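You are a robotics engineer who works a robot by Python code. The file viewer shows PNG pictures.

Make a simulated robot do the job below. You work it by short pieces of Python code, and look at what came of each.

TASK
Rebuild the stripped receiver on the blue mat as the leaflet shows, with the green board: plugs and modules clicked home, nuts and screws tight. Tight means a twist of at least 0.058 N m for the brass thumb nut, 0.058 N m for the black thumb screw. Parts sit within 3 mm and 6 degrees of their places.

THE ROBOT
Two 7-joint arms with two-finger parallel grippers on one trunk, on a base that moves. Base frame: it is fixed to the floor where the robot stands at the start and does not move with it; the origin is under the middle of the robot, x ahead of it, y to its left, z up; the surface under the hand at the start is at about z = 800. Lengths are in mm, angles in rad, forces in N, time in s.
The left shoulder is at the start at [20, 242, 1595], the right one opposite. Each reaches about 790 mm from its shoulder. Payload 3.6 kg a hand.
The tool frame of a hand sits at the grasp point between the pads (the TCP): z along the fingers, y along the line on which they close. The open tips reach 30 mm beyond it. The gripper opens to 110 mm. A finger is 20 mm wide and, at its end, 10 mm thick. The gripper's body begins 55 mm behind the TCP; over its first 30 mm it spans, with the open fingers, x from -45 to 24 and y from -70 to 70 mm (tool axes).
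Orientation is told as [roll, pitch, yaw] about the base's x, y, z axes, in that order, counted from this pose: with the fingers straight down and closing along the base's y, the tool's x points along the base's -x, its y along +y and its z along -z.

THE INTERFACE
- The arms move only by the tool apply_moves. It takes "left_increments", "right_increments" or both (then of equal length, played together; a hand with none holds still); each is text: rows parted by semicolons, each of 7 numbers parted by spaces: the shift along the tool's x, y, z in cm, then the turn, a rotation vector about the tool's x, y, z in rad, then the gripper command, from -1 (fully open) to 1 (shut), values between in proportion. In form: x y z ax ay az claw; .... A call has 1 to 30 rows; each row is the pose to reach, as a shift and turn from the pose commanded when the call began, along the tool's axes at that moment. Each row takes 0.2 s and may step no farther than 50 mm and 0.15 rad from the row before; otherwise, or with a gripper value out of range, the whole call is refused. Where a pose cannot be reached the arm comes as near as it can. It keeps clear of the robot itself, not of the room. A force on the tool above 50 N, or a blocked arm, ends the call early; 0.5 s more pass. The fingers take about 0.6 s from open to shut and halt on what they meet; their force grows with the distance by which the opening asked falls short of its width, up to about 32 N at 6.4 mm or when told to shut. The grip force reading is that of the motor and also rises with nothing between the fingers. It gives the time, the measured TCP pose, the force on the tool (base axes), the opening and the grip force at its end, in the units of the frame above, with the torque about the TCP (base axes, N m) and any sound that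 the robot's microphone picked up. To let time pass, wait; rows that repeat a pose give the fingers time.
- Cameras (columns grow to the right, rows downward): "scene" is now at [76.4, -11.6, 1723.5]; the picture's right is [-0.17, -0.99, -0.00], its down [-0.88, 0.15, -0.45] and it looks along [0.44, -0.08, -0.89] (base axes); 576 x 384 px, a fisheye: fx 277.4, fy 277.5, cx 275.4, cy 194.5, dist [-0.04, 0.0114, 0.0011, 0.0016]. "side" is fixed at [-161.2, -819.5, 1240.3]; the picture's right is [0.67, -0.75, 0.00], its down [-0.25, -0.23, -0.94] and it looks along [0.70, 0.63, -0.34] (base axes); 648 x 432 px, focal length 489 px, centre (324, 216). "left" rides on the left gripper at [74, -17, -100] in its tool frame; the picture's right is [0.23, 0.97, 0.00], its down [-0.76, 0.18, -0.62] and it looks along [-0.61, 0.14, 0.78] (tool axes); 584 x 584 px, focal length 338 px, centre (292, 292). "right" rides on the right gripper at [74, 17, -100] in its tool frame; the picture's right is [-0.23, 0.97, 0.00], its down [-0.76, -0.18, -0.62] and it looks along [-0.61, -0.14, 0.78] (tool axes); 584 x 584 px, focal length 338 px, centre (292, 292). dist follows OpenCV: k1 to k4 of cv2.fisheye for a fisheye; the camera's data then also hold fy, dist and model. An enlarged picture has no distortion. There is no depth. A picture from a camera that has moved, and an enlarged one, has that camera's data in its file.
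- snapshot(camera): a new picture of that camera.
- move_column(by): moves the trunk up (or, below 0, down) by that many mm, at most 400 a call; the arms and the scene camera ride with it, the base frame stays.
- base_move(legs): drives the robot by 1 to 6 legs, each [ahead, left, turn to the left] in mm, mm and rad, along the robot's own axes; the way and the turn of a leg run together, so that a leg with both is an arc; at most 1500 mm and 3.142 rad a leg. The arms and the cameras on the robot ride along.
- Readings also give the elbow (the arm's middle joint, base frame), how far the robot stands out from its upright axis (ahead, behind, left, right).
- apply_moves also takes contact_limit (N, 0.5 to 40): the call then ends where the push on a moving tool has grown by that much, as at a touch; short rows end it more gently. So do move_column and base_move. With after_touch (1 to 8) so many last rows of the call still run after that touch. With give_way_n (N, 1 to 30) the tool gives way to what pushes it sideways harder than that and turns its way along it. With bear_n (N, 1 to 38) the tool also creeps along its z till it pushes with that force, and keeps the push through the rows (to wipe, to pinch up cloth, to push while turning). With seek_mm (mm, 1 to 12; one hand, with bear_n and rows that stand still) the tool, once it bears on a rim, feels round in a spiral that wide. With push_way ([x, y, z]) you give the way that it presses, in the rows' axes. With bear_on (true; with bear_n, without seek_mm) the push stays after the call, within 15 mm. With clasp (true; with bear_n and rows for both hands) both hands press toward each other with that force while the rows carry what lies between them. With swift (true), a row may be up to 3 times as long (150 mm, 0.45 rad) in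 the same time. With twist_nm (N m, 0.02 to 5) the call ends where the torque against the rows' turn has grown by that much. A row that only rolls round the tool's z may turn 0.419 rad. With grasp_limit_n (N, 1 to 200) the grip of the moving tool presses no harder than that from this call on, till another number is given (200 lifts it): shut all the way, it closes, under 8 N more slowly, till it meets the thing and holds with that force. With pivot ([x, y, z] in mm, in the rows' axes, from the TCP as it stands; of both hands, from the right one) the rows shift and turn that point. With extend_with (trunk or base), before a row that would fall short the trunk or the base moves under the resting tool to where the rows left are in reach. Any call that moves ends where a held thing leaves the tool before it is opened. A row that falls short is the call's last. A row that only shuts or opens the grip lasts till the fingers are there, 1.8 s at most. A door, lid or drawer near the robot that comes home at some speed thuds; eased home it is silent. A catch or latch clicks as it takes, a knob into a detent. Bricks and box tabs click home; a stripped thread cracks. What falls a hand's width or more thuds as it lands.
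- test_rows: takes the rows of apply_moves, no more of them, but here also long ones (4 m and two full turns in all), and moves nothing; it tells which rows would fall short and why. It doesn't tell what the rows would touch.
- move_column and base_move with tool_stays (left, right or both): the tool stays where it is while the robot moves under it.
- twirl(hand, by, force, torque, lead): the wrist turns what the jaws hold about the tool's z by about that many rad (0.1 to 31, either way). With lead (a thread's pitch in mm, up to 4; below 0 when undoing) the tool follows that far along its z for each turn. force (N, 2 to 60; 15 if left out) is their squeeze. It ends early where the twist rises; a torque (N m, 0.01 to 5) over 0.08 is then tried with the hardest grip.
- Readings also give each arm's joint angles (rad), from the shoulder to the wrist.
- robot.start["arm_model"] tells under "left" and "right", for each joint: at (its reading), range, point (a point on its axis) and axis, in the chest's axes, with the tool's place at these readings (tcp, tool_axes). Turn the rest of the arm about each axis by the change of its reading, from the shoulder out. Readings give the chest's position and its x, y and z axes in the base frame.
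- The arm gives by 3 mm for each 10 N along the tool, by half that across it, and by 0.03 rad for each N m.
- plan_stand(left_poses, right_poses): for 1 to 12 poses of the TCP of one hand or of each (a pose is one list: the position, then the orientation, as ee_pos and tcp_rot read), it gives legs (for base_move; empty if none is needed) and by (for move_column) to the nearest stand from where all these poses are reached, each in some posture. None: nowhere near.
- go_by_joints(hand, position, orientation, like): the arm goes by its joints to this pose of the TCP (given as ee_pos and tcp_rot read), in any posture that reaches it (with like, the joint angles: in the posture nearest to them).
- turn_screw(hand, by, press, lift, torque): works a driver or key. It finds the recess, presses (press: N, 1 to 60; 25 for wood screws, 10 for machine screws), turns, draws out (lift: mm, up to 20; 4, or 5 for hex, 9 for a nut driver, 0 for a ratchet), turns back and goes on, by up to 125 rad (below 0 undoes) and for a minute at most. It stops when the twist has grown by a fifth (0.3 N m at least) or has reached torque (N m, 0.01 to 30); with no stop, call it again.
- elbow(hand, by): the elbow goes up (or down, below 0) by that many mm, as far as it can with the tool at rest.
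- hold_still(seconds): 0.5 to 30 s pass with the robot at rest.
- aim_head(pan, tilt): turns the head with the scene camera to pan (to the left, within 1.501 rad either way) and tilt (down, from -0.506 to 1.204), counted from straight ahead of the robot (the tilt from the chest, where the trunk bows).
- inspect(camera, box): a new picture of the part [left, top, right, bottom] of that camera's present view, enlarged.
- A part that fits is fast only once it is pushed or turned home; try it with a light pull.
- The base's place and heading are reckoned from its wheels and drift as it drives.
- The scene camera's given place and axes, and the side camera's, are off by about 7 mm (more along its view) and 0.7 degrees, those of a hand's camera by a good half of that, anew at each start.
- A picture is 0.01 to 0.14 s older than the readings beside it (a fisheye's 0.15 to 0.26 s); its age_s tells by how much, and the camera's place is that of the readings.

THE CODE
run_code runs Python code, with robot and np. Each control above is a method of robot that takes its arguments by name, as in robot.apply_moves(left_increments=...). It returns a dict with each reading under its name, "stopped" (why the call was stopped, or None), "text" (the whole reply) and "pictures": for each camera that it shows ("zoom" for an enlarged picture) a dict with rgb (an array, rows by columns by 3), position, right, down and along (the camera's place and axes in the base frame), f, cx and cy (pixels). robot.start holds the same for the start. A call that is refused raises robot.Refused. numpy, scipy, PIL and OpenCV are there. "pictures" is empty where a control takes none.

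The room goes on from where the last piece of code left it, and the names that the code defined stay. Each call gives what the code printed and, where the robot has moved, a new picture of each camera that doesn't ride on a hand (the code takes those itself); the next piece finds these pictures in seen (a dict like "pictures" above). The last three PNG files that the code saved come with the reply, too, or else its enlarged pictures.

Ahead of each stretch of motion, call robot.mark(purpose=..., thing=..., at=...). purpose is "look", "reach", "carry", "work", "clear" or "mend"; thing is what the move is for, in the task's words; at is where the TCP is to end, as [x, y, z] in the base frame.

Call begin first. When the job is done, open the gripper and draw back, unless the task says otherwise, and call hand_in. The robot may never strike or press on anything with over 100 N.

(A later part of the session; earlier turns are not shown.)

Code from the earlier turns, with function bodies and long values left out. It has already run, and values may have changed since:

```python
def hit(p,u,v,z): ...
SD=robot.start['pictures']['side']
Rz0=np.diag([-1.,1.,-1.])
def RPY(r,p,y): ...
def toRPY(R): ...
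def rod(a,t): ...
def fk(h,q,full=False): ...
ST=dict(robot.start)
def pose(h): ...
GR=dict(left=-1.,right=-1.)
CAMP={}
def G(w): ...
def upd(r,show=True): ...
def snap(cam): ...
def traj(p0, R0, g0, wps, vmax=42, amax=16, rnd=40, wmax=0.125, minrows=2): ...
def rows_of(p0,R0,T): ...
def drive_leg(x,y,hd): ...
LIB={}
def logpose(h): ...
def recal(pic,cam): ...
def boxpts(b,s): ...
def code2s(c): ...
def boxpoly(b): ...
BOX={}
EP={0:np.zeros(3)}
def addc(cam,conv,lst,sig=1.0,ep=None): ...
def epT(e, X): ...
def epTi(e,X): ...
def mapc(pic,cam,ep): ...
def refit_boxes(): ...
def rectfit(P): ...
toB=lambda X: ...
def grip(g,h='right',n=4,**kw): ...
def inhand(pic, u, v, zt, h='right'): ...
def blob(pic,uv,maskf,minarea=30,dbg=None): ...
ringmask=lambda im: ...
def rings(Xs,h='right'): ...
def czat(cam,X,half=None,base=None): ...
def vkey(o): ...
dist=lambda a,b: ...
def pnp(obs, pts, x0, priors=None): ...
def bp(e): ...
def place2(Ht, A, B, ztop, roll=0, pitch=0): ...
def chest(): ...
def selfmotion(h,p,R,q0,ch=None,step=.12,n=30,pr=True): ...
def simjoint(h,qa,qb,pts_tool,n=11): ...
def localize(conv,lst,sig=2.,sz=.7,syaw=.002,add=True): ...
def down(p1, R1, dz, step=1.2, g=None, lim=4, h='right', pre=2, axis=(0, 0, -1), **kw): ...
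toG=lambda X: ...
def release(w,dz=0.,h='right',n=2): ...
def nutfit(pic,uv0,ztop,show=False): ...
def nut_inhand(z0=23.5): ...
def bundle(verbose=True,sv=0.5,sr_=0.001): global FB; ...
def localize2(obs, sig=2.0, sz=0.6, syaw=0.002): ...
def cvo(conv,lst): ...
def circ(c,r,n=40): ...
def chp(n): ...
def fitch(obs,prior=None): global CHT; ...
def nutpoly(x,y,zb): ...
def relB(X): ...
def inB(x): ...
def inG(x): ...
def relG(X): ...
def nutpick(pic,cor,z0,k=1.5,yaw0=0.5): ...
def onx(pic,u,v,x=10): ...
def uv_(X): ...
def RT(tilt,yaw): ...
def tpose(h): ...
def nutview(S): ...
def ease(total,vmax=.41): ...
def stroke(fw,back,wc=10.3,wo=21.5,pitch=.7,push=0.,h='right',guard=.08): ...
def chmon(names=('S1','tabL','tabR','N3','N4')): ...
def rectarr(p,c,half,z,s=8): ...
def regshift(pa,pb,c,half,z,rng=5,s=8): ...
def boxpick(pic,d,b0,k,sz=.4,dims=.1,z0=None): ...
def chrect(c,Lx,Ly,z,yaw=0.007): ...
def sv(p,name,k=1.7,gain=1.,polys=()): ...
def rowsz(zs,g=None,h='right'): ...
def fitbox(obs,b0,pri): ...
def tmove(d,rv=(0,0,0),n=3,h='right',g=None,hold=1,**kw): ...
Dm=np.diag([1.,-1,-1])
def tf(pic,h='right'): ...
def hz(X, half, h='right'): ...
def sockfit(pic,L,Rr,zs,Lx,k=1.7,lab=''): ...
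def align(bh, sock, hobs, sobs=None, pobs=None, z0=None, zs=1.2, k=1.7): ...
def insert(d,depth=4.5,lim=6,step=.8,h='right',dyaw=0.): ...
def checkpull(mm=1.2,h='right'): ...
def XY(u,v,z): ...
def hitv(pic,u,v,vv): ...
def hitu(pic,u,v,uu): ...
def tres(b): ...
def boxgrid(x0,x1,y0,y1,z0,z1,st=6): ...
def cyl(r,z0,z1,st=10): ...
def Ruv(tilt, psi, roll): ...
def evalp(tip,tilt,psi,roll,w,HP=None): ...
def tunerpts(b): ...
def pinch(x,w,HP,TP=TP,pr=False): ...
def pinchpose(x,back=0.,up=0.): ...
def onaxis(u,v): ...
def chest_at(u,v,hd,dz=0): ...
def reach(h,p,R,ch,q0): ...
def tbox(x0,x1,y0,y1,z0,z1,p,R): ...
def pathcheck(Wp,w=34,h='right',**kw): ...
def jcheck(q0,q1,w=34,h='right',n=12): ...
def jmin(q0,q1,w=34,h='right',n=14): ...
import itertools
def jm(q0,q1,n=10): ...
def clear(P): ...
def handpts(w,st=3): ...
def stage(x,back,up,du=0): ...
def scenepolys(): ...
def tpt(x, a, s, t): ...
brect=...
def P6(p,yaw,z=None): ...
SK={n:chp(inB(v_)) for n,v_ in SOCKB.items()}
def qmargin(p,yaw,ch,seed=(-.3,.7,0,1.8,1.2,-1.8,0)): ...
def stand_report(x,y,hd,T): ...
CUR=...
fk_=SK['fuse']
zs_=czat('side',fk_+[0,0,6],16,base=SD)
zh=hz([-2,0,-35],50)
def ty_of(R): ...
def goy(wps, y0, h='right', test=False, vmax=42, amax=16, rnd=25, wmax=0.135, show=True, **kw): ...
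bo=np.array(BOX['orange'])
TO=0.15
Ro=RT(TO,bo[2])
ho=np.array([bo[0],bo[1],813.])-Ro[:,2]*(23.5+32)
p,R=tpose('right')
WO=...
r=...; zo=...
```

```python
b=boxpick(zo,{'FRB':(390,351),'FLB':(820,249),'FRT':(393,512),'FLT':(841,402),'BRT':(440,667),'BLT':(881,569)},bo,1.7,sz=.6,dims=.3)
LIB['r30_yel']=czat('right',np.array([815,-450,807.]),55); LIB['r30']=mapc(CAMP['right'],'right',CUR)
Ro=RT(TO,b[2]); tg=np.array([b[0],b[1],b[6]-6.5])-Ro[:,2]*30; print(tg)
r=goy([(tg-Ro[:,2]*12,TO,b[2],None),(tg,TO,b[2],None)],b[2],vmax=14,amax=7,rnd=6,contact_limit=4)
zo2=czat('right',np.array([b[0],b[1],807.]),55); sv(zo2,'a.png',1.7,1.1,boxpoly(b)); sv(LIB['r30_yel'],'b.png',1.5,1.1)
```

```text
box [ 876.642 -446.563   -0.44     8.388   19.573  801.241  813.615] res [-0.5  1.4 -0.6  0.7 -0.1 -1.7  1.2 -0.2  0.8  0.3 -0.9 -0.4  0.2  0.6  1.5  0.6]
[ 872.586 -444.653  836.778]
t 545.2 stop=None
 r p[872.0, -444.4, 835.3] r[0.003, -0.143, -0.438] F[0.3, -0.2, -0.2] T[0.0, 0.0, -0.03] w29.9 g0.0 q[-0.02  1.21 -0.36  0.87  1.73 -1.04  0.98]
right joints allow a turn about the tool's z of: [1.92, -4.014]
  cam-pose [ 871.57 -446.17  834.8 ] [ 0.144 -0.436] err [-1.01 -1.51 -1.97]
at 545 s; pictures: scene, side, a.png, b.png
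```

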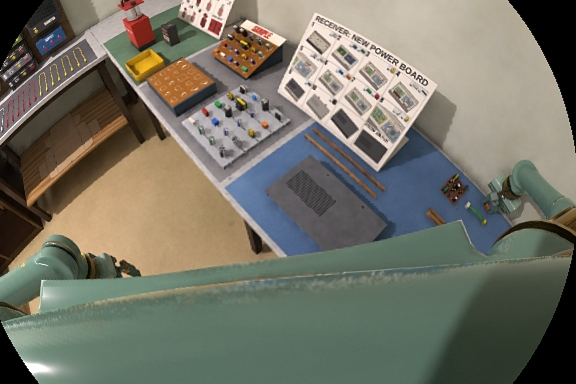

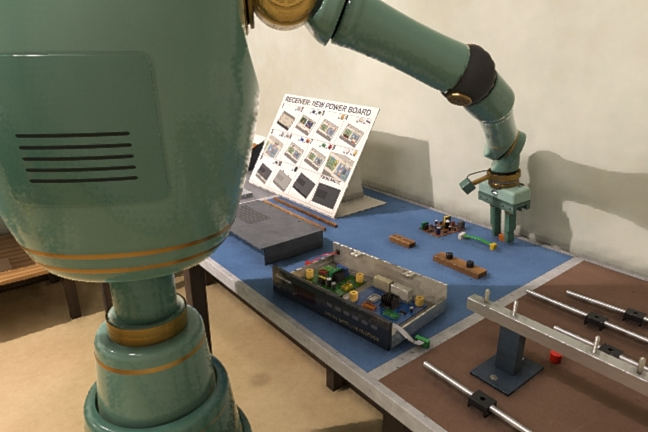

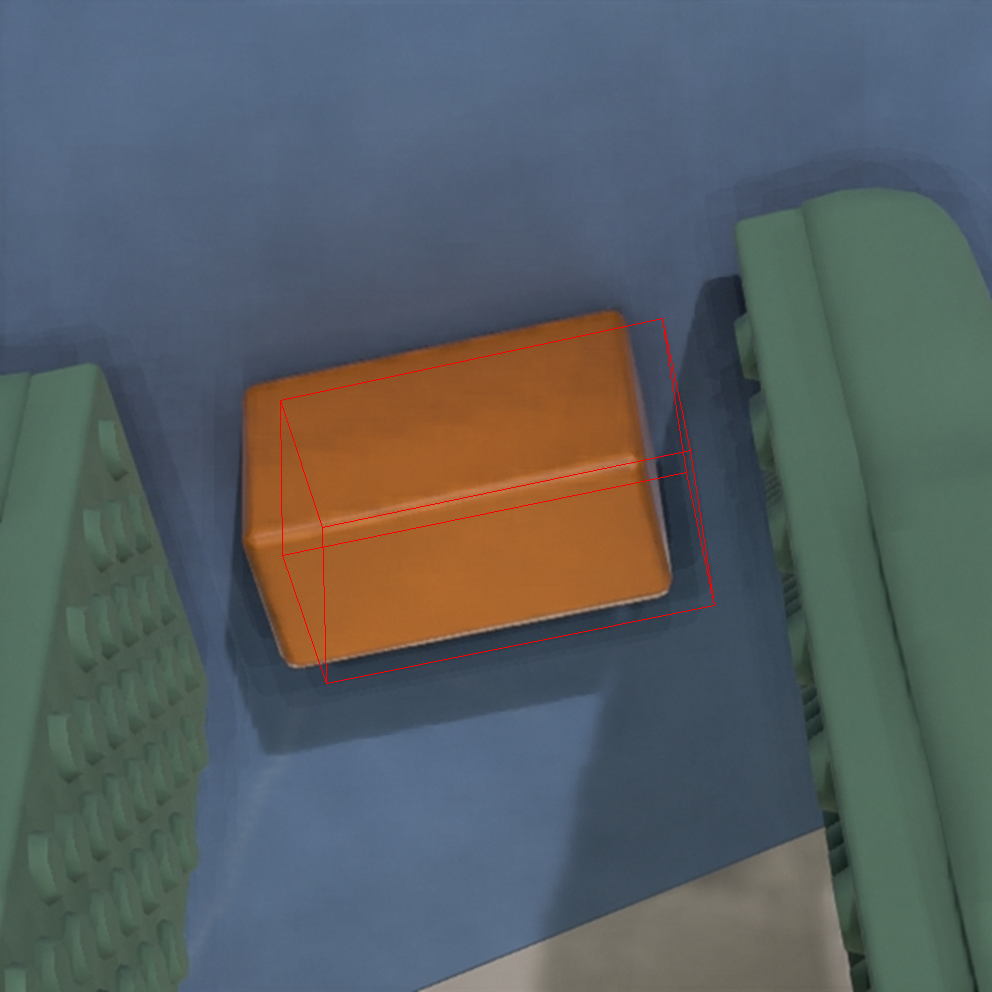

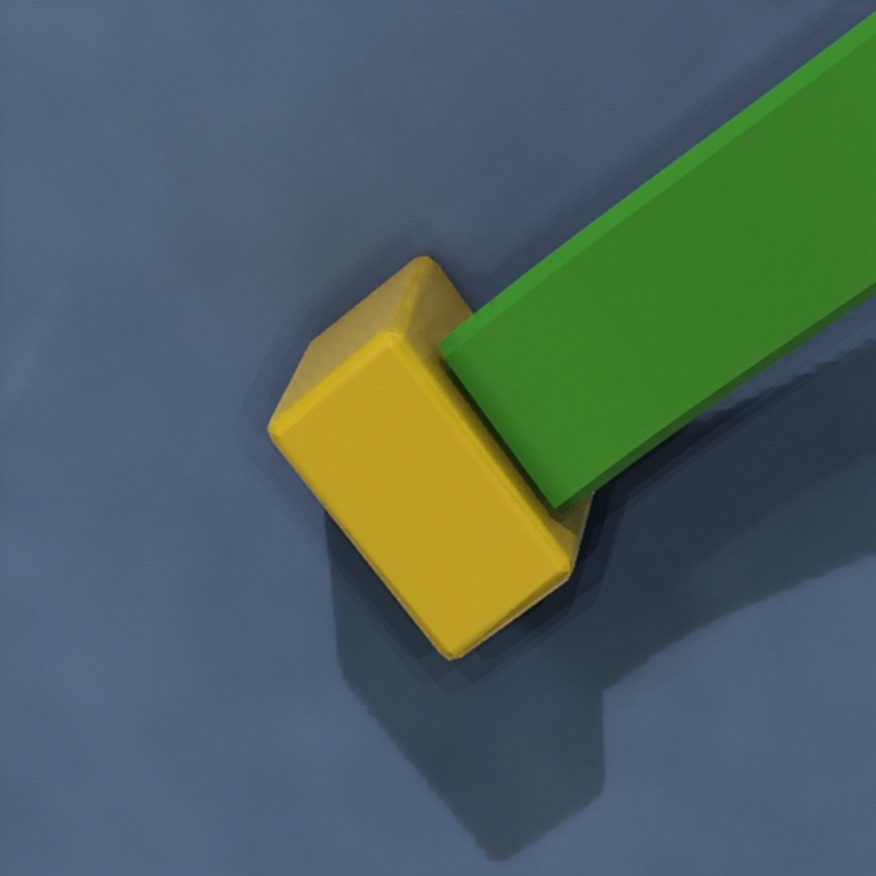

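```python
TILT=0.
def Hmat(h='right'):
    p,R=tpose(h); Rl=R@rod([0,1,0],TILT); return p,Rl      # level tool frame
def tf(pic,h='right'):
    p,R=Hmat(h); q=dict(pic); M=Dm@R.T; q['position']=M@(np.asarray(pic['position'])-p)
    for k_ in('right','down','along'): q[k_]=M@np.asarray(pic[k_])
    return q
def hz(X,half,h='right'):
    p,R=Hmat(h); return tf(czat(h,p+R@Dm@np.array(X,float),half),h)
TILT=0.146; print(Hmat()[1].round(3))
zh=tf(zo2)
bh=boxpick(zh,{'BLB':(244,386),'BRB':(621,308),'BLT':(246,540),'BRT':(641,458),'FLT':(292,670),'FRT':(672,592)},np.array([-4,0,0,8.35,19.5,-35,-22.7]),1.7,sz=1.5,dims=.15)
print('tip centre in level frame',Dm@rod([0,1,0],-TILT)@[0,0,30])
```

```text
[[-0.906  0.423 -0.001]
 [ 0.423  0.906  0.003]
 [ 0.002  0.003 -1.   ]]
  box [ -4.791   0.186  -0.002   8.445  19.439 -35.179 -22.866] res [ 0.9  0.5  0.  -0.4 -0.5  0.3  0.2  0.1 -0.6 -0.5  0.  -0.   0.6 -0.4  0.1 -0.1]
tip centre in level frame [ -4.364   0.    -29.681]
at 545 s; pictures: none, as the robot has not moved
```

```python
r=grip(1.,n=1)
zh=hz([-4,0,-29],55); sv(zh,'a.png',1.7,1.1,boxpoly(bh))
ok=SK['orange']; robot.mark(purpose='carry',thing='orange module',at=[float(x) for x in ok+[-4,0,33]])
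p,R=tpose('right')
r=goy([(p+[-3,1,30],TO,b[2],None),(p+[-35,15,75],TO,b[2]+.15,None)],b[2],rnd=15)
q1=np.array(ST['right_joint angles']); ch=chest(); bx,by,bhd=ST['robot x, y, heading']; dth=0.36-bhd
rel=rod([0,0,1],-0.36)@(ok+[22,0,0]-[bx,by,0]); pin=rod([0,0,1],bhd)@rel+[bx,by,0]; pin[2]=925; Rin=RT(TO,-0.05-dth); print(pin,dth)
def jpath(q0,q1,n=8):
    c,A=chest()
    for t in np.linspace(0,1,n+1):
        pc,Rc=fk('right',q0+(q1-q0)*t); print('%.2f'%t,(A@pc+c).round(),np.round(ty_of(A@Rc),2))
q2,e,m,_=reach('right',pin,Rin,ch,np.array([-.6,.75,.1,2.35,1.2,-1.7,1.3])); print(q2.round(2),e,m)
for q,el,m in selfmotion('right',pin,Rin,q2,step=.25,n=5,pr=False): print(q.round(2),el.round(),'%.2f'%m)
jpath(q1,q2)
```

```text
t 545.8 stop=None
 r p[871.4, -443.9, 836.2] r[0.0, -0.153, -0.439] F[-0.1, 0.5, 0.9] T[-0.02, 0.03, -0.01] w19.0 g32.1 q[-0.01  1.21 -0.37  0.88  1.71 -1.03  0.99]
right joints allow a turn about the tool's z of: [1.92, -4.014]
t 547.4 stop=None
 r p[838.1, -429.2, 908.5] r[0.011, -0.147, -0.292] F[-0.9, -0.1, 0.3] T[-0.02, 0.01, -0.06] w19.0 g31.7 q[-0.5   1.77 -0.55  1.37  2.22 -0.52  0.83]
right joints allow a turn about the tool's z of: [2.618, -4.014]
  cam-pose [ 838.17 -429.27  908.58] [ 0.148 -0.292] err [-0.5  -0.81 -1.49]
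[ 533.651 -253.747  925.   ] -0.482
[-0.91  0.83  0.19  2.49  0.98 -1.68  1.51] 42.90483723173277 0.020000000000000018
[-0.68  0.14  0.39  2.56  1.05 -2.12  1.03] [ 292. -450. 1059.] -0.04
[-0.75  0.31  0.33  2.55  1.05 -2.01  1.15] [ 325. -487. 1080.] -0.04
[-0.81  0.48  0.27  2.55  1.04 -1.9   1.27] [ 363. -516. 1105.] -0.04
[-0.86  0.65  0.23  2.55  1.02 -1.79  1.39] [ 405. -535. 1133.] -0.04
[-0.91  0.83  0.19  2.55  0.98 -1.68  1.51] [ 448. -544. 1162.] -0.04
[-0.96  1.    0.15  2.55  0.94 -1.57  1.63] [ 491. -544. 1192.] -0.04
[-1.01  1.17  0.13  2.55  0.88 -1.46  1.76] [ 532. -533. 1221.] -0.04
[-1.07  1.33  0.12  2.55  0.82 -1.37  1.89] [ 569. -515. 1247.] -0.04
[-1.18  1.45  0.17  2.55  0.77 -1.3   2.  ] [ 595. -496. 1265.] -0.04
0.00 [ 838. -428.  910.] [ 0.15 -0.29]
0.12 [ 750. -395.  861.] [-0.07 -0.16]
0.25 [ 671. -366.  836.] [-0.24 -0.03]
0.38 [ 608. -341.  827.] [-0.33  0.11]
0.50 [ 563. -318.  829.] [-0.35  0.24]
0.62 [ 535. -298.  838.] [-0.3   0.34]
0.75 [ 524. -282.  854.] [-0.19  0.41]
0.88 [ 528. -272.  878.] [-0.05  0.43]
1.00 [ 542. -270.  910.] [0.12 0.4 ]
at 547 s; pictures: scene, side, a.png
```

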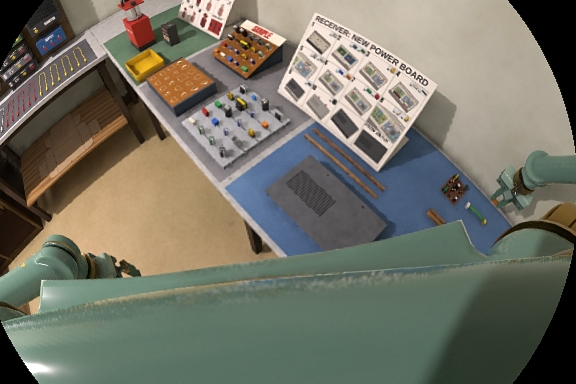

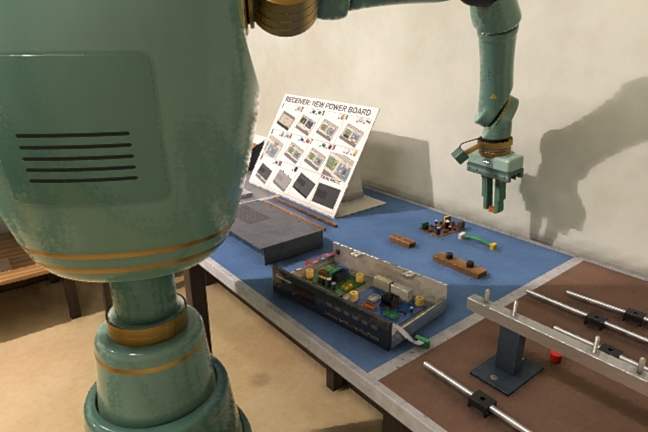

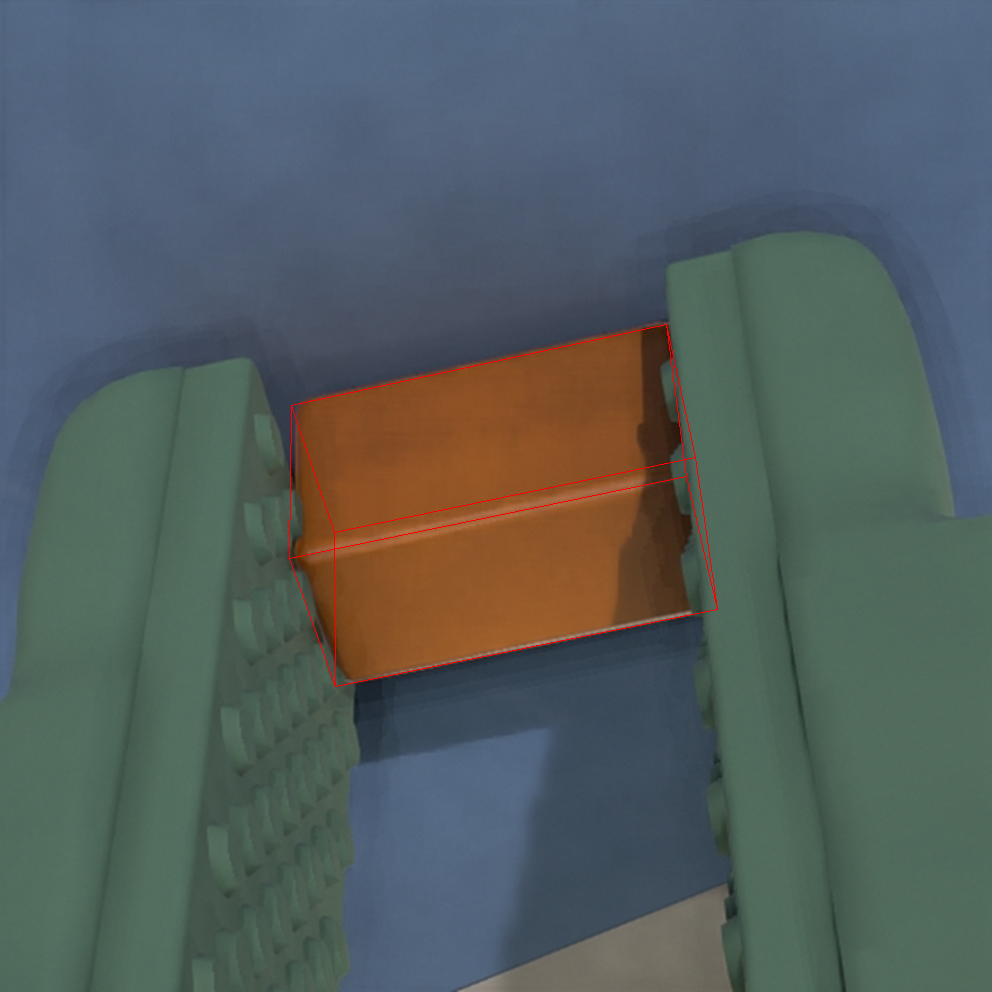

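```python
p,R=tpose('right'); print(ST['right_elbow'])
for q,el,m in selfmotion('right',p,R,q1,step=.3,n=12,pr=False): print(q.round(2),uv_(el).round(),'%.2f'%m)
```

```text
[638.5, -446.0, 1328.7]
[-0.96  2.03 -0.49  1.37  3.26 -0.33  0.01] [ 723. -260. 1345.] -0.40
[-0.91  1.98 -0.48  1.37  3.03 -0.34  0.19] [ 721. -273. 1345.] -0.17
[-0.85  1.94 -0.47  1.37  2.81 -0.36  0.37] [ 718. -286. 1343.] 0.06
[-0.77  1.89 -0.47  1.36  2.59 -0.39  0.54] [ 714. -301. 1340.] 0.28
[-0.67  1.83 -0.48  1.36  2.38 -0.45  0.7 ] [ 709. -318. 1335.] 0.48
[-0.51  1.77 -0.54  1.36  2.22 -0.53  0.83] [ 702. -335. 1328.] 0.64
[-0.31  1.72 -0.66  1.36  2.11 -0.59  0.91] [ 697. -348. 1320.] 0.76
[-0.09  1.68 -0.82  1.36  2.04 -0.64  0.95] [ 692. -357. 1314.] 0.82
[ 0.14  1.67 -1.01  1.36  2.   -0.68  0.98] [ 689. -363. 1309.] 0.86
[ 0.36  1.66 -1.2   1.36  1.97 -0.71  1.  ] [ 687. -367. 1305.] 0.89
[ 0.59  1.65 -1.4   1.36  1.95 -0.73  1.01] [ 685. -370. 1302.] 0.91
[ 0.81  1.65 -1.6   1.36  1.93 -0.75  1.02] [ 683. -374. 1299.] 0.92
[ 1.03  1.65 -1.8   1.36  1.91 -0.78  1.03] [ 681. -377. 1296.] 0.77
[ 1.25  1.66 -1.99  1.36  1.89 -0.8   1.04] [ 679. -380. 1292.] 0.57
[ 1.48  1.67 -2.19  1.36  1.86 -0.83  1.05] [ 676. -384. 1287.] 0.38
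[ 1.71  1.69 -2.37  1.36  1.83 -0.87  1.07] [ 672. -389. 1281.] 0.19
[ 1.94  1.73 -2.53  1.36  1.79 -0.94  1.09] [ 666. -395. 1270.] 0.03
at 547 s; pictures: none, as the robot has not moved
```

```python
ch=chest(); L=[]
for x,y,z in itertools.product((600,660,720,780),(-300,-350),(940,970,1000)):
    Rt=RT(TO,0.2); pt=np.array([x,y,z],float); q2,e,m,_=reach('right',pt,Rt,ch,np.array([-.5,.9,0,2.0,1.4,-1.7,1.2]))
    if e>1: continue
    for q,el,m in selfmotion('right',pt,Rt,q2,step=.3,n=4,pr=False):
        if m<.1 or q[1]>1.15: continue
        o=jm(q1,q,12); L.append((o['table'],(x,y,z),q.round(2),el.round(),o))
L.sort(key=lambda t:-t[0])
for x in (600,660,720,780):
    for l in [l for l in L if l[1][0]==x][:3]: print(l)
```

```text
(6, (600, -350, 940), array([-0.69,  0.21,  0.81,  2.39,  1.36, -2.12,  1.  ]), array([ 314., -472., 1069.]), {'wall': 62, 'table': 6, 'leaf': 171})
(3, (600, -350, 940), array([-0.83,  0.35,  0.75,  2.39,  1.33, -1.92,  1.07]), array([ 331., -514., 1108.]), {'wall': 62, 'table': 3, 'leaf': 183})
(1, (600, -350, 940), array([-0.98,  0.5 ,  0.72,  2.39,  1.29, -1.72,  1.13]), array([ 356., -546., 1151.]), {'wall': 62, 'table': 1, 'leaf': 193})
(35, (660, -300, 1000), array([-0.53,  0.57,  0.74,  2.37,  1.73, -2.41,  1.52]), array([ 434., -488., 1082.]), {'wall': 62, 'table': 35, 'leaf': 156})
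(34, (660, -300, 1000), array([-0.66,  0.69,  0.74,  2.37,  1.66, -2.19,  1.48]), array([ 447., -517., 1119.]), {'wall': 62, 'table': 34, 'leaf': 160})
(34, (660, -300, 1000), array([-0.82,  0.81,  0.76,  2.37,  1.61, -1.97,  1.47]), array([ 463., -539., 1160.]), {'wall': 62, 'table': 34, 'leaf': 164})
(44, (720, -300, 1000), array([-0.83,  1.01,  0.77,  2.15,  1.63, -1.79,  1.36]), array([ 514., -534., 1194.]), {'wall': 62, 'table': 44, 'leaf': 151})
(44, (720, -300, 1000), array([-1.04,  1.11,  0.86,  2.15,  1.61, -1.62,  1.35]), array([ 527., -539., 1231.]), {'wall': 62, 'table': 44, 'leaf': 155})
(44, (720, -350, 1000), array([-0.43,  0.59,  0.88,  2.12,  1.73, -2.42,  1.26]), array([ 454., -477., 1077.]), {'wall': 62, 'table': 44, 'leaf': 138})
(55, (780, -300, 1000), array([-0.64,  1.11,  0.65,  1.92,  1.66, -1.77,  1.24]), array([ 549., -512., 1193.]), {'wall': 62, 'table': 55, 'leaf': 138})
(54, (780, -300, 1000), array([-0.47,  0.98,  0.61,  1.92,  1.66, -1.97,  1.26]), array([ 538., -497., 1154.]), {'wall': 62, 'table': 54, 'leaf': 133})
(54, (780, -350, 1000), array([-0.22,  0.66,  0.82,  1.88,  1.67, -2.45,  1.16]), array([ 502., -447., 1074.]), {'wall': 62, 'table': 54, 'leaf': 126})
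at 547 s; pictures: none, as the robot has not moved
```

```python
pt=np.array([750,-310,985.]); Rt=RT(TO,0.2); q2,e,m,_=reach('right',pt,Rt,ch,np.array([-.4,.8,.5,2.0,1.6,-2.1,1.3]))
S_=selfmotion('right',pt,Rt,q2,step=.15,n=8,pr=False); q2=min(S_,key=lambda t:abs(t[0][1]-.8))[0]; o=jm(q1,q2,16); print(q2.round(2),o); jpath(q1,q2,6)
if o['table']>42:
    robot.mark(purpose='carry',thing='orange module',at=[float(x) for x in ok+[-4,0,33]])
    r=robot.go_by_joints(hand='right',position=[float(x) for x in pt],orientation=[float(x) for x in toRPY(Rt)],like=[float(x) for x in q2]); upd(r)
    rel=rod([0,0,1],-0.36)@(ok+[42,0,0]-[bx,by,0]); pin=rod([0,0,1],bhd)@rel+[bx,by,0]; pin[2]=903
    goy([(pin,TO,-0.05-dth,None)],0.2,test=True)
```

```text
[-0.42  0.77  0.67  2.01  1.61 -2.16  1.26] {'wall': 62, 'table': 44, 'leaf': 135}
0.00 [ 838. -428.  910.] [ 0.15 -0.29]
0.17 [ 776. -353.  880.] [-0.08 -0.16]
0.33 [ 736. -295.  881.] [-0.19 -0.02]
0.50 [ 719. -259.  900.] [-0.19  0.13]
0.67 [ 722. -249.  926.] [-0.1   0.24]
0.83 [ 737. -265.  955.] [0.02 0.27]
1.00 [ 750. -310.  985.] [0.15 0.2 ]
Traceback (most recent call last):
  File "code196", line 5, in <module>
    r=robot.go_by_joints(hand='right',position=[float(x) for x in pt],orientation=[float(x) for x in toRPY(Rt)],like=[float(x) for x in q2]); upd(r)
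Refused: it found no way there; nothing moved
at 547 s; pictures: scene, side
```

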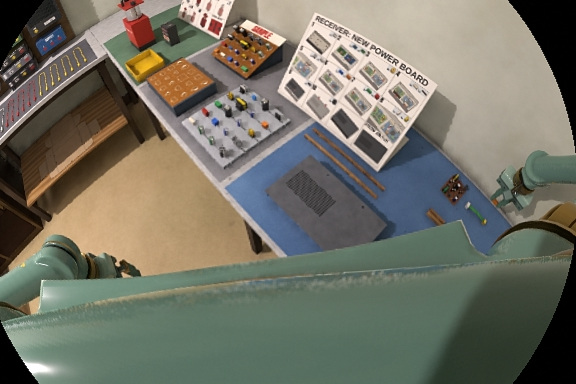

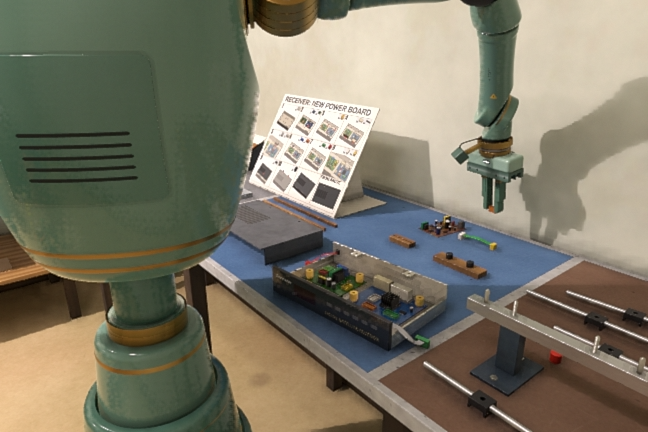

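```python
def jstat(q0,q1,n=14):
    c,A=ch; P=[];Z=[]
    for t in np.linspace(0,1,n+1):
        pc,Rc=fk('right',q0+(q1-q0)*t); P.append(A@pc+c); Z.append((A@Rc)[:,2])
    P=np.array(P); Z=np.array(Z); d=(P[-1]-P[0]); d/=max(np.linalg.norm(d),1e-6); off=np.linalg.norm((P-P[0])-np.outer((P-P[0])@d,d),axis=1).max()
    return round(min(P[0,2],P[-1,2])-P[:,2].min()),round(off),round(float(np.arccos(np.clip(Z@Z[0],-1,1)).max()),2)
L=[]
for x,y,z in itertools.product((790,815,840),(-370,-420),(930,960,990)):
    Rt=RT(TO,-0.1); pt=np.array([x,y,z],float); q2,e,m,_=reach('right',pt,Rt,ch,np.array([-.4,.9,.3,1.6,1.6,-1.7,1.2]))
    if e>1: continue
    for q,el,m in selfmotion('right',pt,Rt,q2,step=.25,n=5,pr=False):
        if m<.1 or q[1]>1.25 or q[1]<.8: continue
        L.append((jstat(q1,q),(x,y,z),q.round(2),jm(q1,q,8)))
L.sort(key=lambda t:t[0][0]+t[0][1]*.2+50*t[2][1])
for l in L[:12]: print(l)
```

```text
((20, 55, 0.21), (840, -370, 930), array([-0.22,  0.84,  0.58,  1.49,  1.38, -1.87,  1.09]), {'wall': 62, 'table': 57, 'leaf': 171})
((10, 126, 0.24), (840, -420, 990), array([-0.2 ,  0.81,  0.84,  1.53,  1.49, -2.18,  1.08]), {'wall': 54, 'table': 67, 'leaf': 159})
((17, 86, 0.23), (840, -370, 960), array([-0.21,  0.85,  0.64,  1.55,  1.45, -2.01,  1.16]), {'wall': 62, 'table': 61, 'leaf': 159})
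((13, 104, 0.26), (840, -370, 990), array([-0.21,  0.87,  0.69,  1.59,  1.54, -2.13,  1.24]), {'wall': 62, 'table': 65, 'leaf': 151})
((17, 97, 0.2), (840, -420, 930), array([-0.31,  0.85,  0.69,  1.42,  1.4 , -1.81,  0.95]), {'wall': 56, 'table': 60, 'leaf': 187})
((14, 110, 0.22), (840, -420, 960), array([-0.33,  0.87,  0.75,  1.48,  1.47, -1.92,  1.02]), {'wall': 57, 'table': 63, 'leaf': 177})
((21, 55, 0.19), (840, -370, 930), array([-0.33,  0.96,  0.5 ,  1.49,  1.45, -1.72,  1.12]), {'wall': 62, 'table': 57, 'leaf': 181})
((12, 118, 0.24), (840, -420, 990), array([-0.35,  0.9 ,  0.81,  1.53,  1.55, -2.02,  1.09]), {'wall': 59, 'table': 67, 'leaf': 169})
((17, 83, 0.22), (840, -370, 960), array([-0.34,  0.96,  0.59,  1.55,  1.51, -1.85,  1.18]), {'wall': 62, 'table': 60, 'leaf': 169})
((23, 95, 0.28), (815, -370, 960), array([-0.3 ,  0.8 ,  0.69,  1.66,  1.47, -2.04,  1.21]), {'wall': 62, 'table': 54, 'leaf': 151})
((13, 100, 0.24), (840, -370, 990), array([-0.35,  0.98,  0.66,  1.59,  1.59, -1.96,  1.24]), {'wall': 62, 'table': 65, 'leaf': 160})
((19, 116, 0.3), (815, -370, 990), array([-0.31,  0.84,  0.74,  1.71,  1.57, -2.15,  1.3 ]), {'wall': 62, 'table': 59, 'leaf': 145})
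at 547 s; pictures: none, as the robot has not moved
```

```python
done=False
for pt,like in [((840,-370,935),[-0.22,0.84,0.58,1.49,1.38,-1.87,1.09]),((840,-370,990),[-0.21,0.87,0.69,1.59,1.54,-2.13,1.24]),((840,-370,935),[-0.45,1.1,0.45,1.49,1.5,-1.55,1.14])]:
    try:
        r=robot.go_by_joints(hand='right',position=[float(x) for x in pt],orientation=[float(x) for x in toRPY(RT(TO,-0.1))],like=like); upd(r); done=True; break
    except robot.Refused as e: print(pt,e)
if done:
    rel=rod([0,0,1],-0.36)@(ok+[42,0,0]-[bx,by,0]); pin=rod([0,0,1],bhd)@rel+[bx,by,0]; pin[2]=903; print(pin,ST['right_elbow'])
    goy([(pin,TO,-0.05-dth,None)],0.,test=True)
```

```text
t 549.8 stop=None
 r p[841.0, -371.6, 934.8] r[-0.004, -0.148, -0.094] F[0.1, -0.6, 0.0] T[-0.02, -0.02, -0.01] w19.0 g32.0 q[-0.25  0.88  0.57  1.5   1.42 -1.86  1.11]
[ 551.372 -244.476  903.   ] [540.1, -465.2, 1115.1]
10 rows: every row is in reach
at 550 s; pictures: scene, side
```

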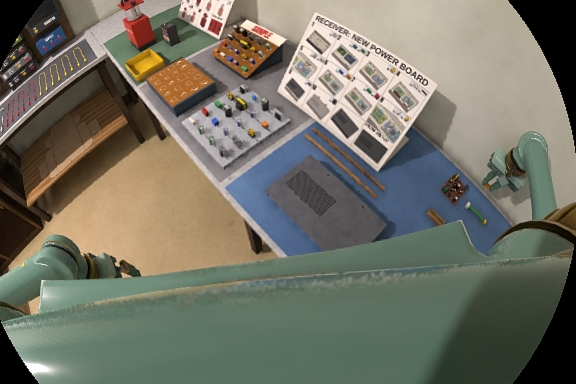

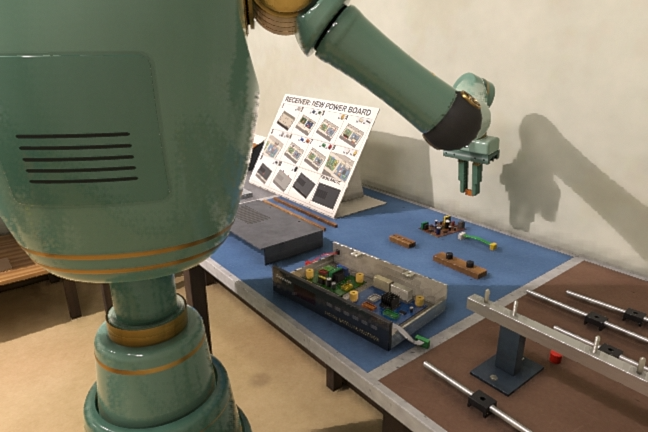

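```python
dth=0.25-bhd; rel=rod([0,0,1],-0.25)@(ok+[25,0,0]-[bx,by,0]); pin=rod([0,0,1],bhd)@rel+[bx,by,0]; pin[2]=905; print(pin,rel)
if goy([(pin,TO,-0.05-dth,None)],0.,test=True):
    r=goy([(pin,TO,-0.05-dth,None)],0.)
    r=robot.base_move(legs=[[0,0,float(dth)]]); upd(r); CUR+=1; EP[CUR]=np.zeros(3); print(ST['robot x, y, heading'])
    pr=mapc(snap('right'),'right',CUR); sv(pr,'a.png',1.6,1.2,[brect((-31.85,11.2),12.5,23.7)])
    zq=czat('right',ok,50); sv(zq,'b.png',1.7,1.2,[brect((-31.85,11.2),12.5,23.7)])
```

```text
[ 545.991 -211.302  905.   ] [ 201.251 -326.636  820.9  ]
11 rows: every row is in reach
t 552.4 stop=None
 r p[546.1, -209.1, 903.3] r[0.006, -0.158, 0.539] F[-0.9, 0.2, -0.8] T[-0.01, 0.0, 0.0] w19.0 g31.2 q[-0.61  0.5   0.11  2.45  1.01 -1.95  1.24]
right joints allow a turn about the tool's z of: [1.571, -4.887]
  cam-pose [ 545.64 -208.72  902.83] [0.156 0.54 ] err [-0.35  2.58 -2.17]
t 554.4 stop=None
 r p[446.6, -407.1, 902.8] r[0.009, -0.157, -0.049] F[-1.1, -0.9, -0.4] T[-0.01, -0.02, 0.01] w19.0 g32.0 q[-0.61  0.5   0.11  2.45  1.02 -1.95  1.24]
[166.8, -143.1, 0.256]
at 554 s; pictures: scene, side, a.png, b.png
```

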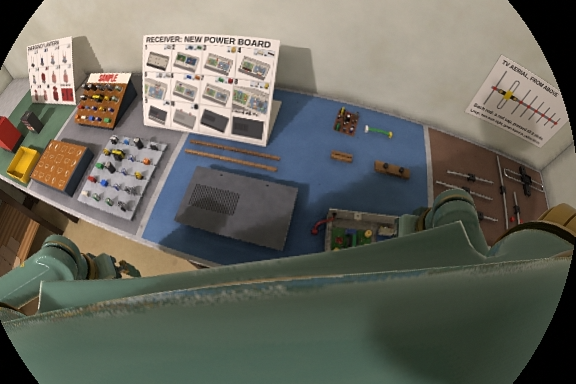

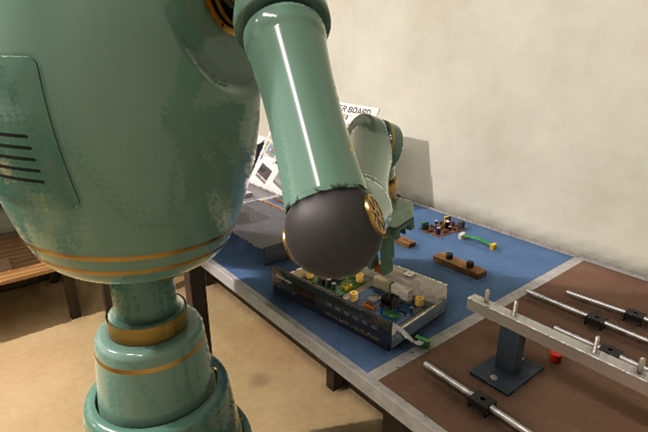

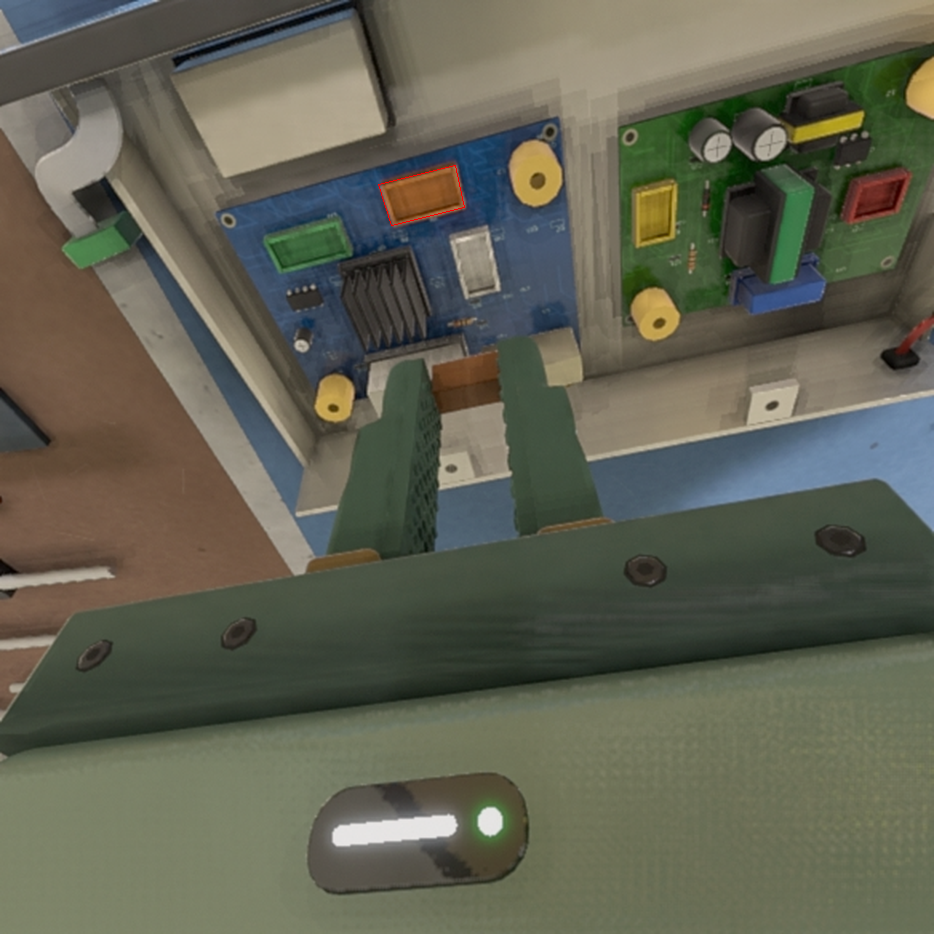

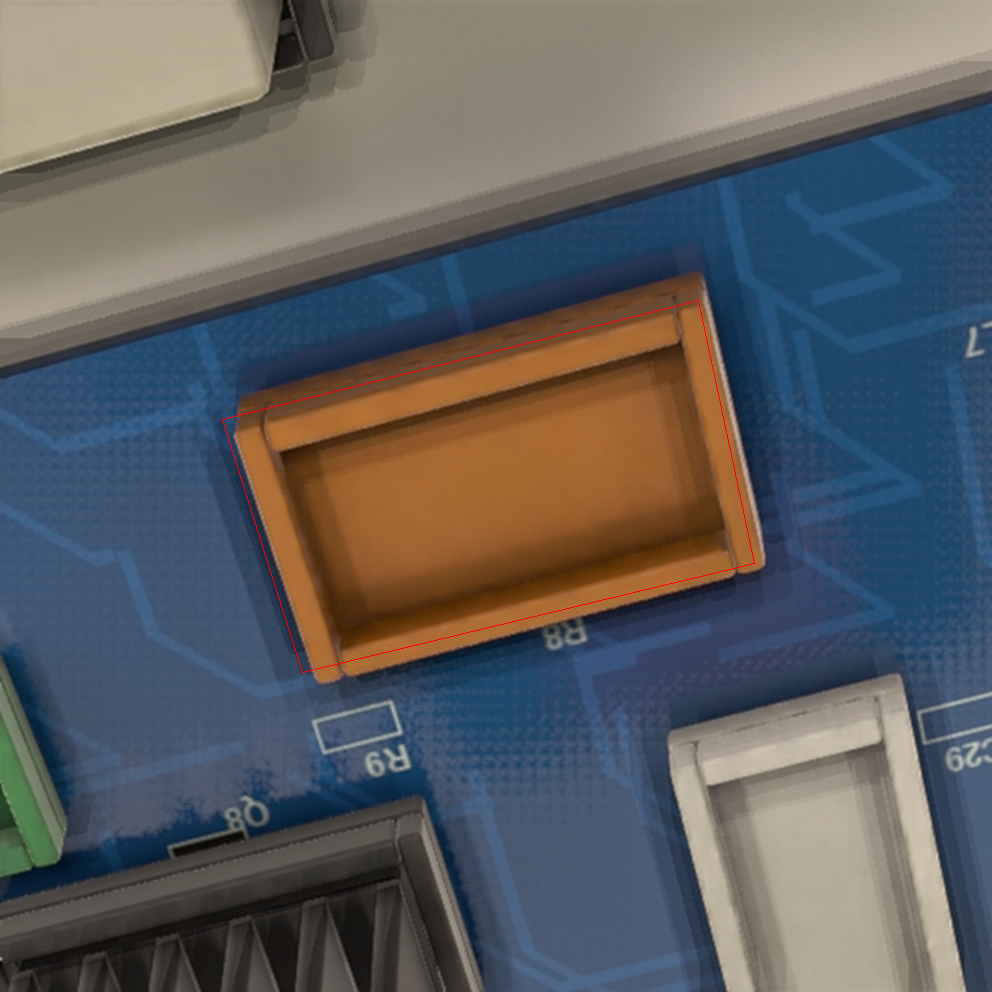

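```python
k=1.7
LIB['r31']=pr; LIB['r31_gp']=czat('right',np.array([400,-520,815.]),60)
c,yw,Lx,Ly=rectfit([hit(zq,u/k,v/k,820.9) for u,v in[(706,309),(233,431),(315,684),(767,569)]]); print(c,yw,Lx,Ly)
bh[1]=0.0
Rl=RPY(0,0,yw); th=c+[0,0,35.2+3.5]-Rl@Dm@np.array([bh[0],bh[1],0]); print(th)
Wp=[(th+[4,0,22],TILT,yw,None),(th,TILT,yw,None)]
if goy(Wp,0.,test=True,vmax=16,amax=7,rnd=10):
    r=goy(Wp,0.,vmax=16,amax=7,rnd=10,contact_limit=3)
    zh=hz([-4,0,-35],50); sv(zh,'a.png',1.7,1.1,boxpoly(bh)); zs_=czat('side',ok+[0,0,6],14,base=SD); sv(zs_,'b.png',1.7,1.3); sv(LIB['r31_gp'],'c.png',1.6,1.2)
```

```text
[ 419.671 -410.227  820.9  ] -0.05167554944636225 12.50867033797085 23.702282985388333
[ 414.886 -409.979  859.6  ]
6 rows: every row is in reach
t 557.2 stop=None
 r p[415.1, -409.7, 860.0] r[-0.001, -0.146, -0.045] F[-1.2, -0.5, 0.2] T[-0.01, -0.03, 0.04] w19.0 g31.8 q[-0.72  0.45  0.06  2.37  0.79 -1.7   1.11]
right joints allow a turn about the tool's z of: [1.396, -4.887]
  cam-pose [ 415.03 -409.95  859.74] [ 0.147 -0.046] err [0.14 0.03 0.14]
at 557 s; pictures: scene, side, a.png, b.png, c.png
```

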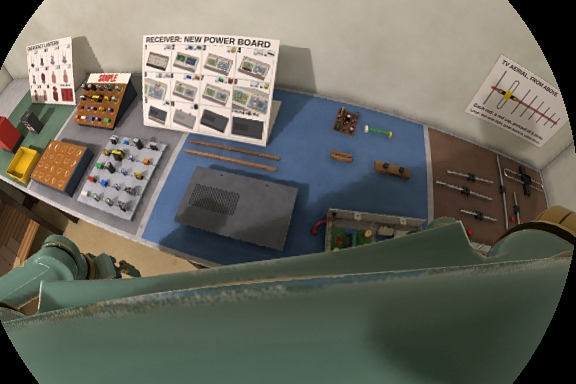

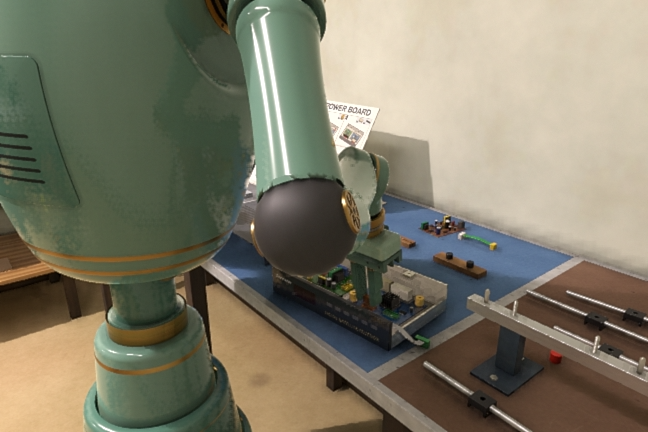

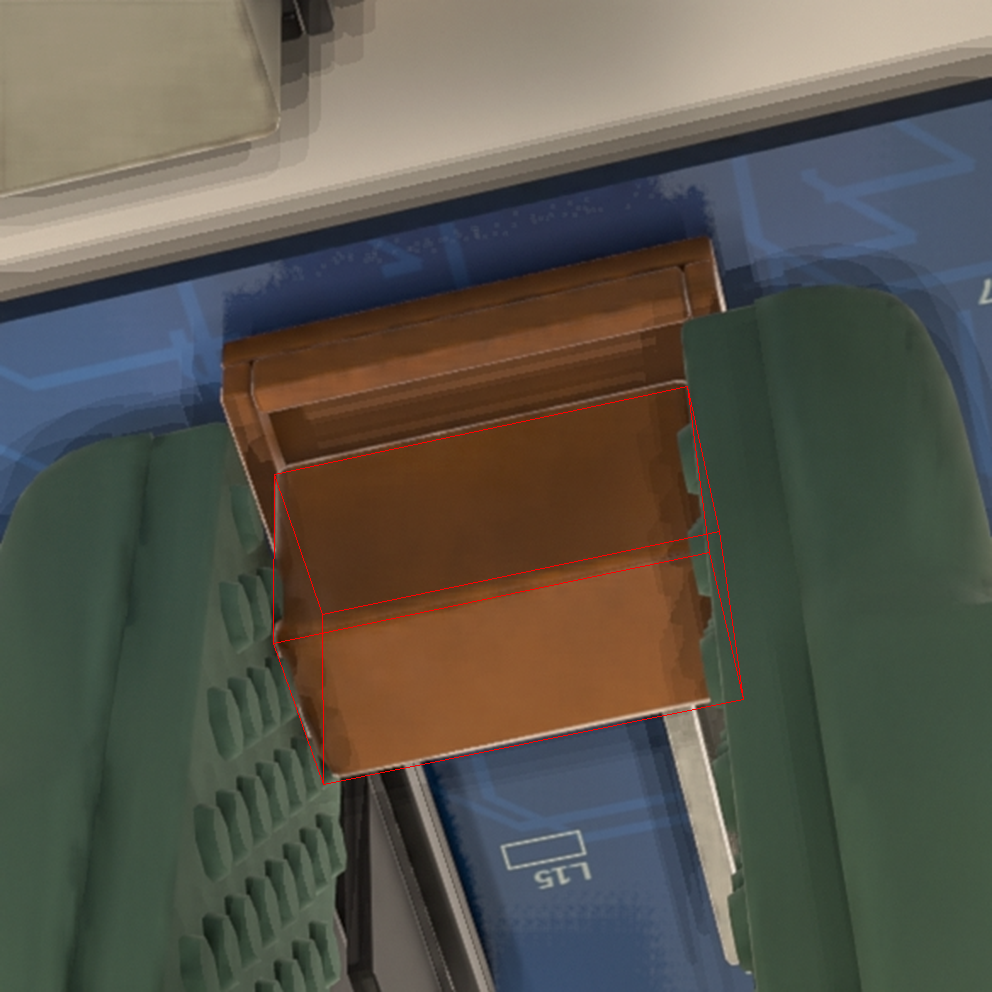

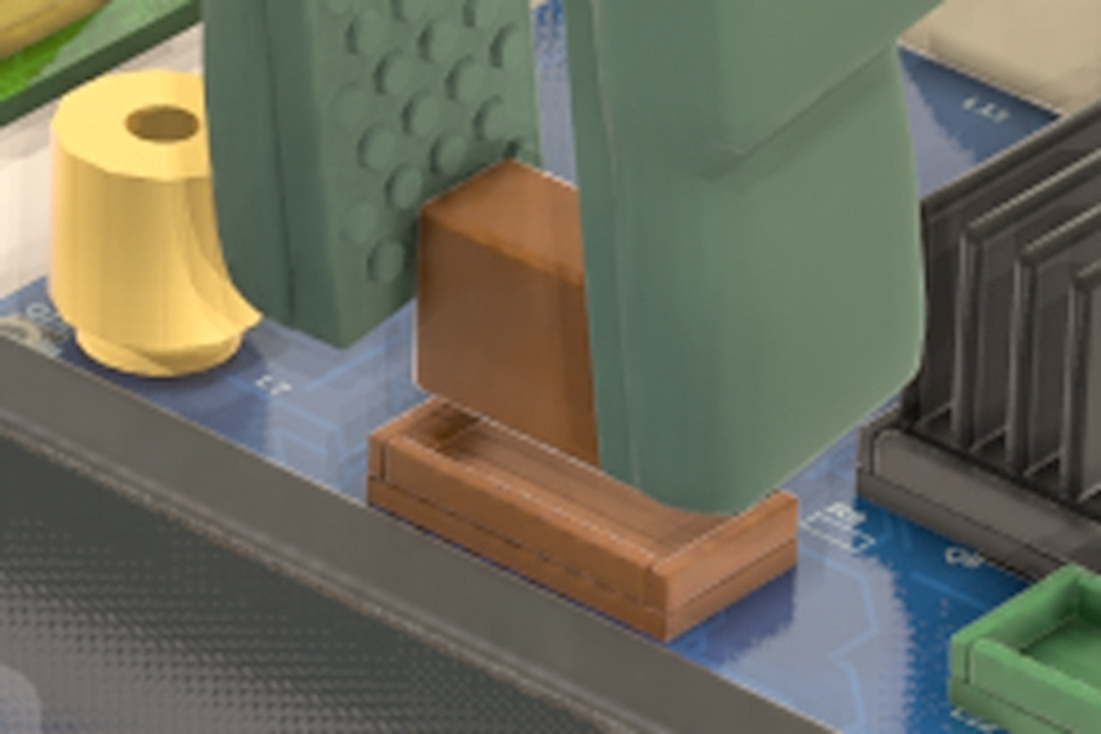

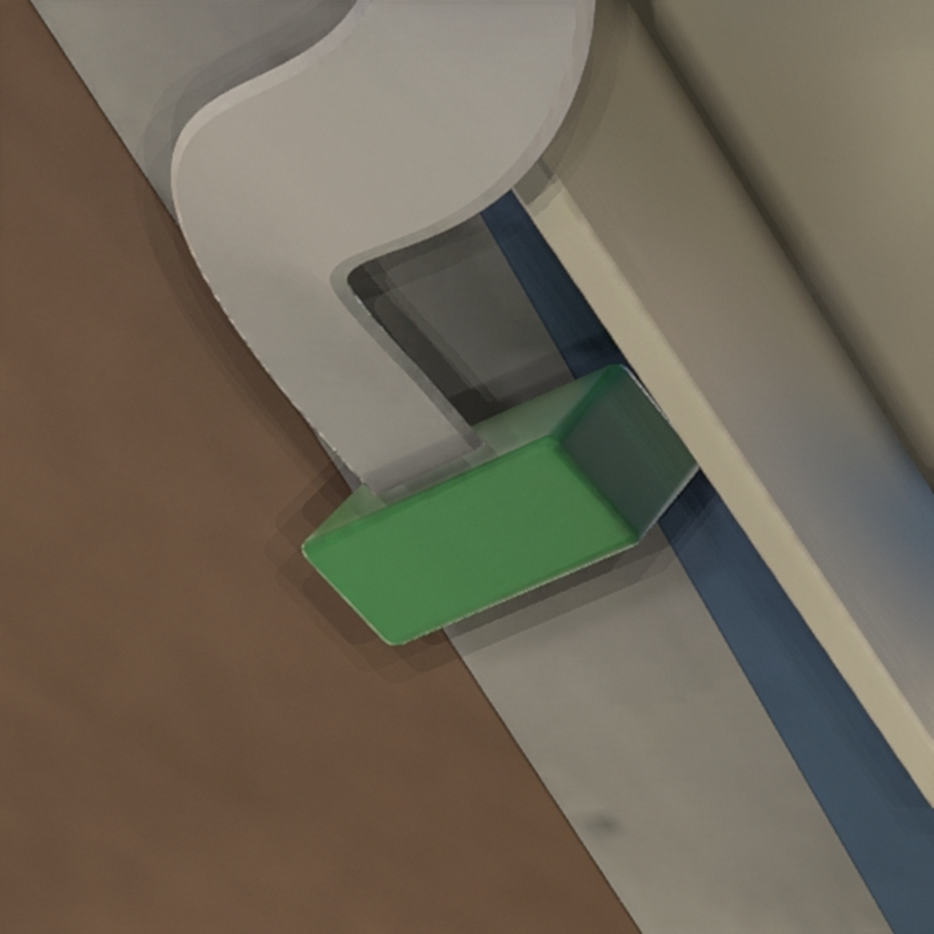

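```python
bh=boxpick(zh,{'BLB':(277,467),'BRB':(689,379),'FLT':(328,781)},bh,1.7,sz=.3,dims=.05)
d,dy_=align(bh,(12.4,23.6,1.8),(zh,{'BLo':(220,395),'BLi':(270,413),'BRi':(690,322)}),(zs_,{'BLo':(667,576),'BRo':(367,437),'FLo':(798,503)}),{'BRB':(414,386),'BRT':(419,208),'FRT':(513,158)},z0=-38.8)
def insert(d,depth=4.5,lim=6,step=.8,h='right',dyaw=0.,mx=1.2):
    assert abs(d[0])<mx and abs(d[1])<mx
    tot=-d[2]+depth+lim*.3; n=int(np.ceil(tot/step)); M=rod([0,1,0],TILT)
    rows=[' '.join('%.4f'%x for x in np.r_[M@[d[0]/10,-d[1]/10,tot*i/n/10],M@[0,0,-dyaw],GR[h]]) for i in range(0 if np.hypot(d[0],d[1])>.25 else 1,n+1)]
    p0,_=tpose(h); r=robot.apply_moves(**{h+'_increments':'; '.join(rows)},contact_limit=lim); upd(r); print('  moved',(tpose(h)[0]-p0).round(2)); return r
def rowsz(zs,g=None,h='right'):
    M=rod([0,1,0],TILT); return '; '.join(' '.join('%.4f'%x for x in np.r_[M@[0,0,z/10],0,0,0,GR[h] if g is None else g]) for z in zs)
p,R=tpose('right'); print(R@rod([0,1,0],TILT)@[0,0,1])
```

```text
box [ -4.452  -0.223   0.003   8.455  19.431 -35.172 -22.793] res [ 0.1  0.7  0.3 -0.2 -0.4 -0.5  0.2 -0.2  0.4  0. ]
socket [ -4.17   -0.233 -38.777  -0.   ] offset H [ 0.28 -0.01 -3.6 ] dyaw -0.004 res [ 0.6 -0.9 -0.3  1.1 -0.6  0.9 -0.1  1.  -0.4  0.6 -0.8 -0.9  1.3 -0.1  1.  -0.3 -1.1 -0.3  0. ]
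[ 0.001 -0.003 -1.   ]
at 557 s; pictures: none, as the robot has not moved
```

```python
robot.mark(purpose='work',thing='orange module',at=[float(x) for x in tpose('right')[0]-[0,0,6]])
r=insert(d,lim=8,step=1.0)
if 'snap' in r['text']: r=checkpull(1.5)
zs_=czat('side',ok+[0,0,6],14,base=SD); sv(zs_,'b.png',1.7,1.3)
zg=czat('side',np.array([400,-510,820.]),34,base=SD); sv(zg,'c.png',1.7,1.2)
```

```text
t 560.0 stop=stopped in row 12 (right hand): the force on the tool changed by as much as was asked; the commanded pose now lies on the row's line, as far along as the tool got
 r p[413.1, -408.5, 852.5] r[-0.001, -0.147, -0.045] F[0.5, -1.1, 2.5] T[-0.06, 0.0, 0.01] w19.0 g32.0 q[-0.72  0.45  0.05  2.35  0.78 -1.68  1.1 ]
right joints allow a turn about the tool's z of: [1.396, -4.887] | heard: snap | stopped in row 12 (right hand): the force on the tool changed by as much as was asked; the commanded pose now lies on the row's line, as far along as the tool got
  moved [ 0.99  1.01 -7.21]
t 560.9 stop=None
 r p[413.1, -408.4, 852.5] r[-0.004, -0.147, -0.052] F[1.2, -2.5, -1.6] T[-0.05, -0.01, 0.04] w19.0 g32.1 q[-0.72  0.45  0.04  2.35  0.77 -1.69  1.1 ]
right joints allow a turn about the tool's z of: [1.396, -4.887]
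  mean force [0.4, -2.19, -1.89]
at 561 s; pictures: scene, side, b.png, c.png
```

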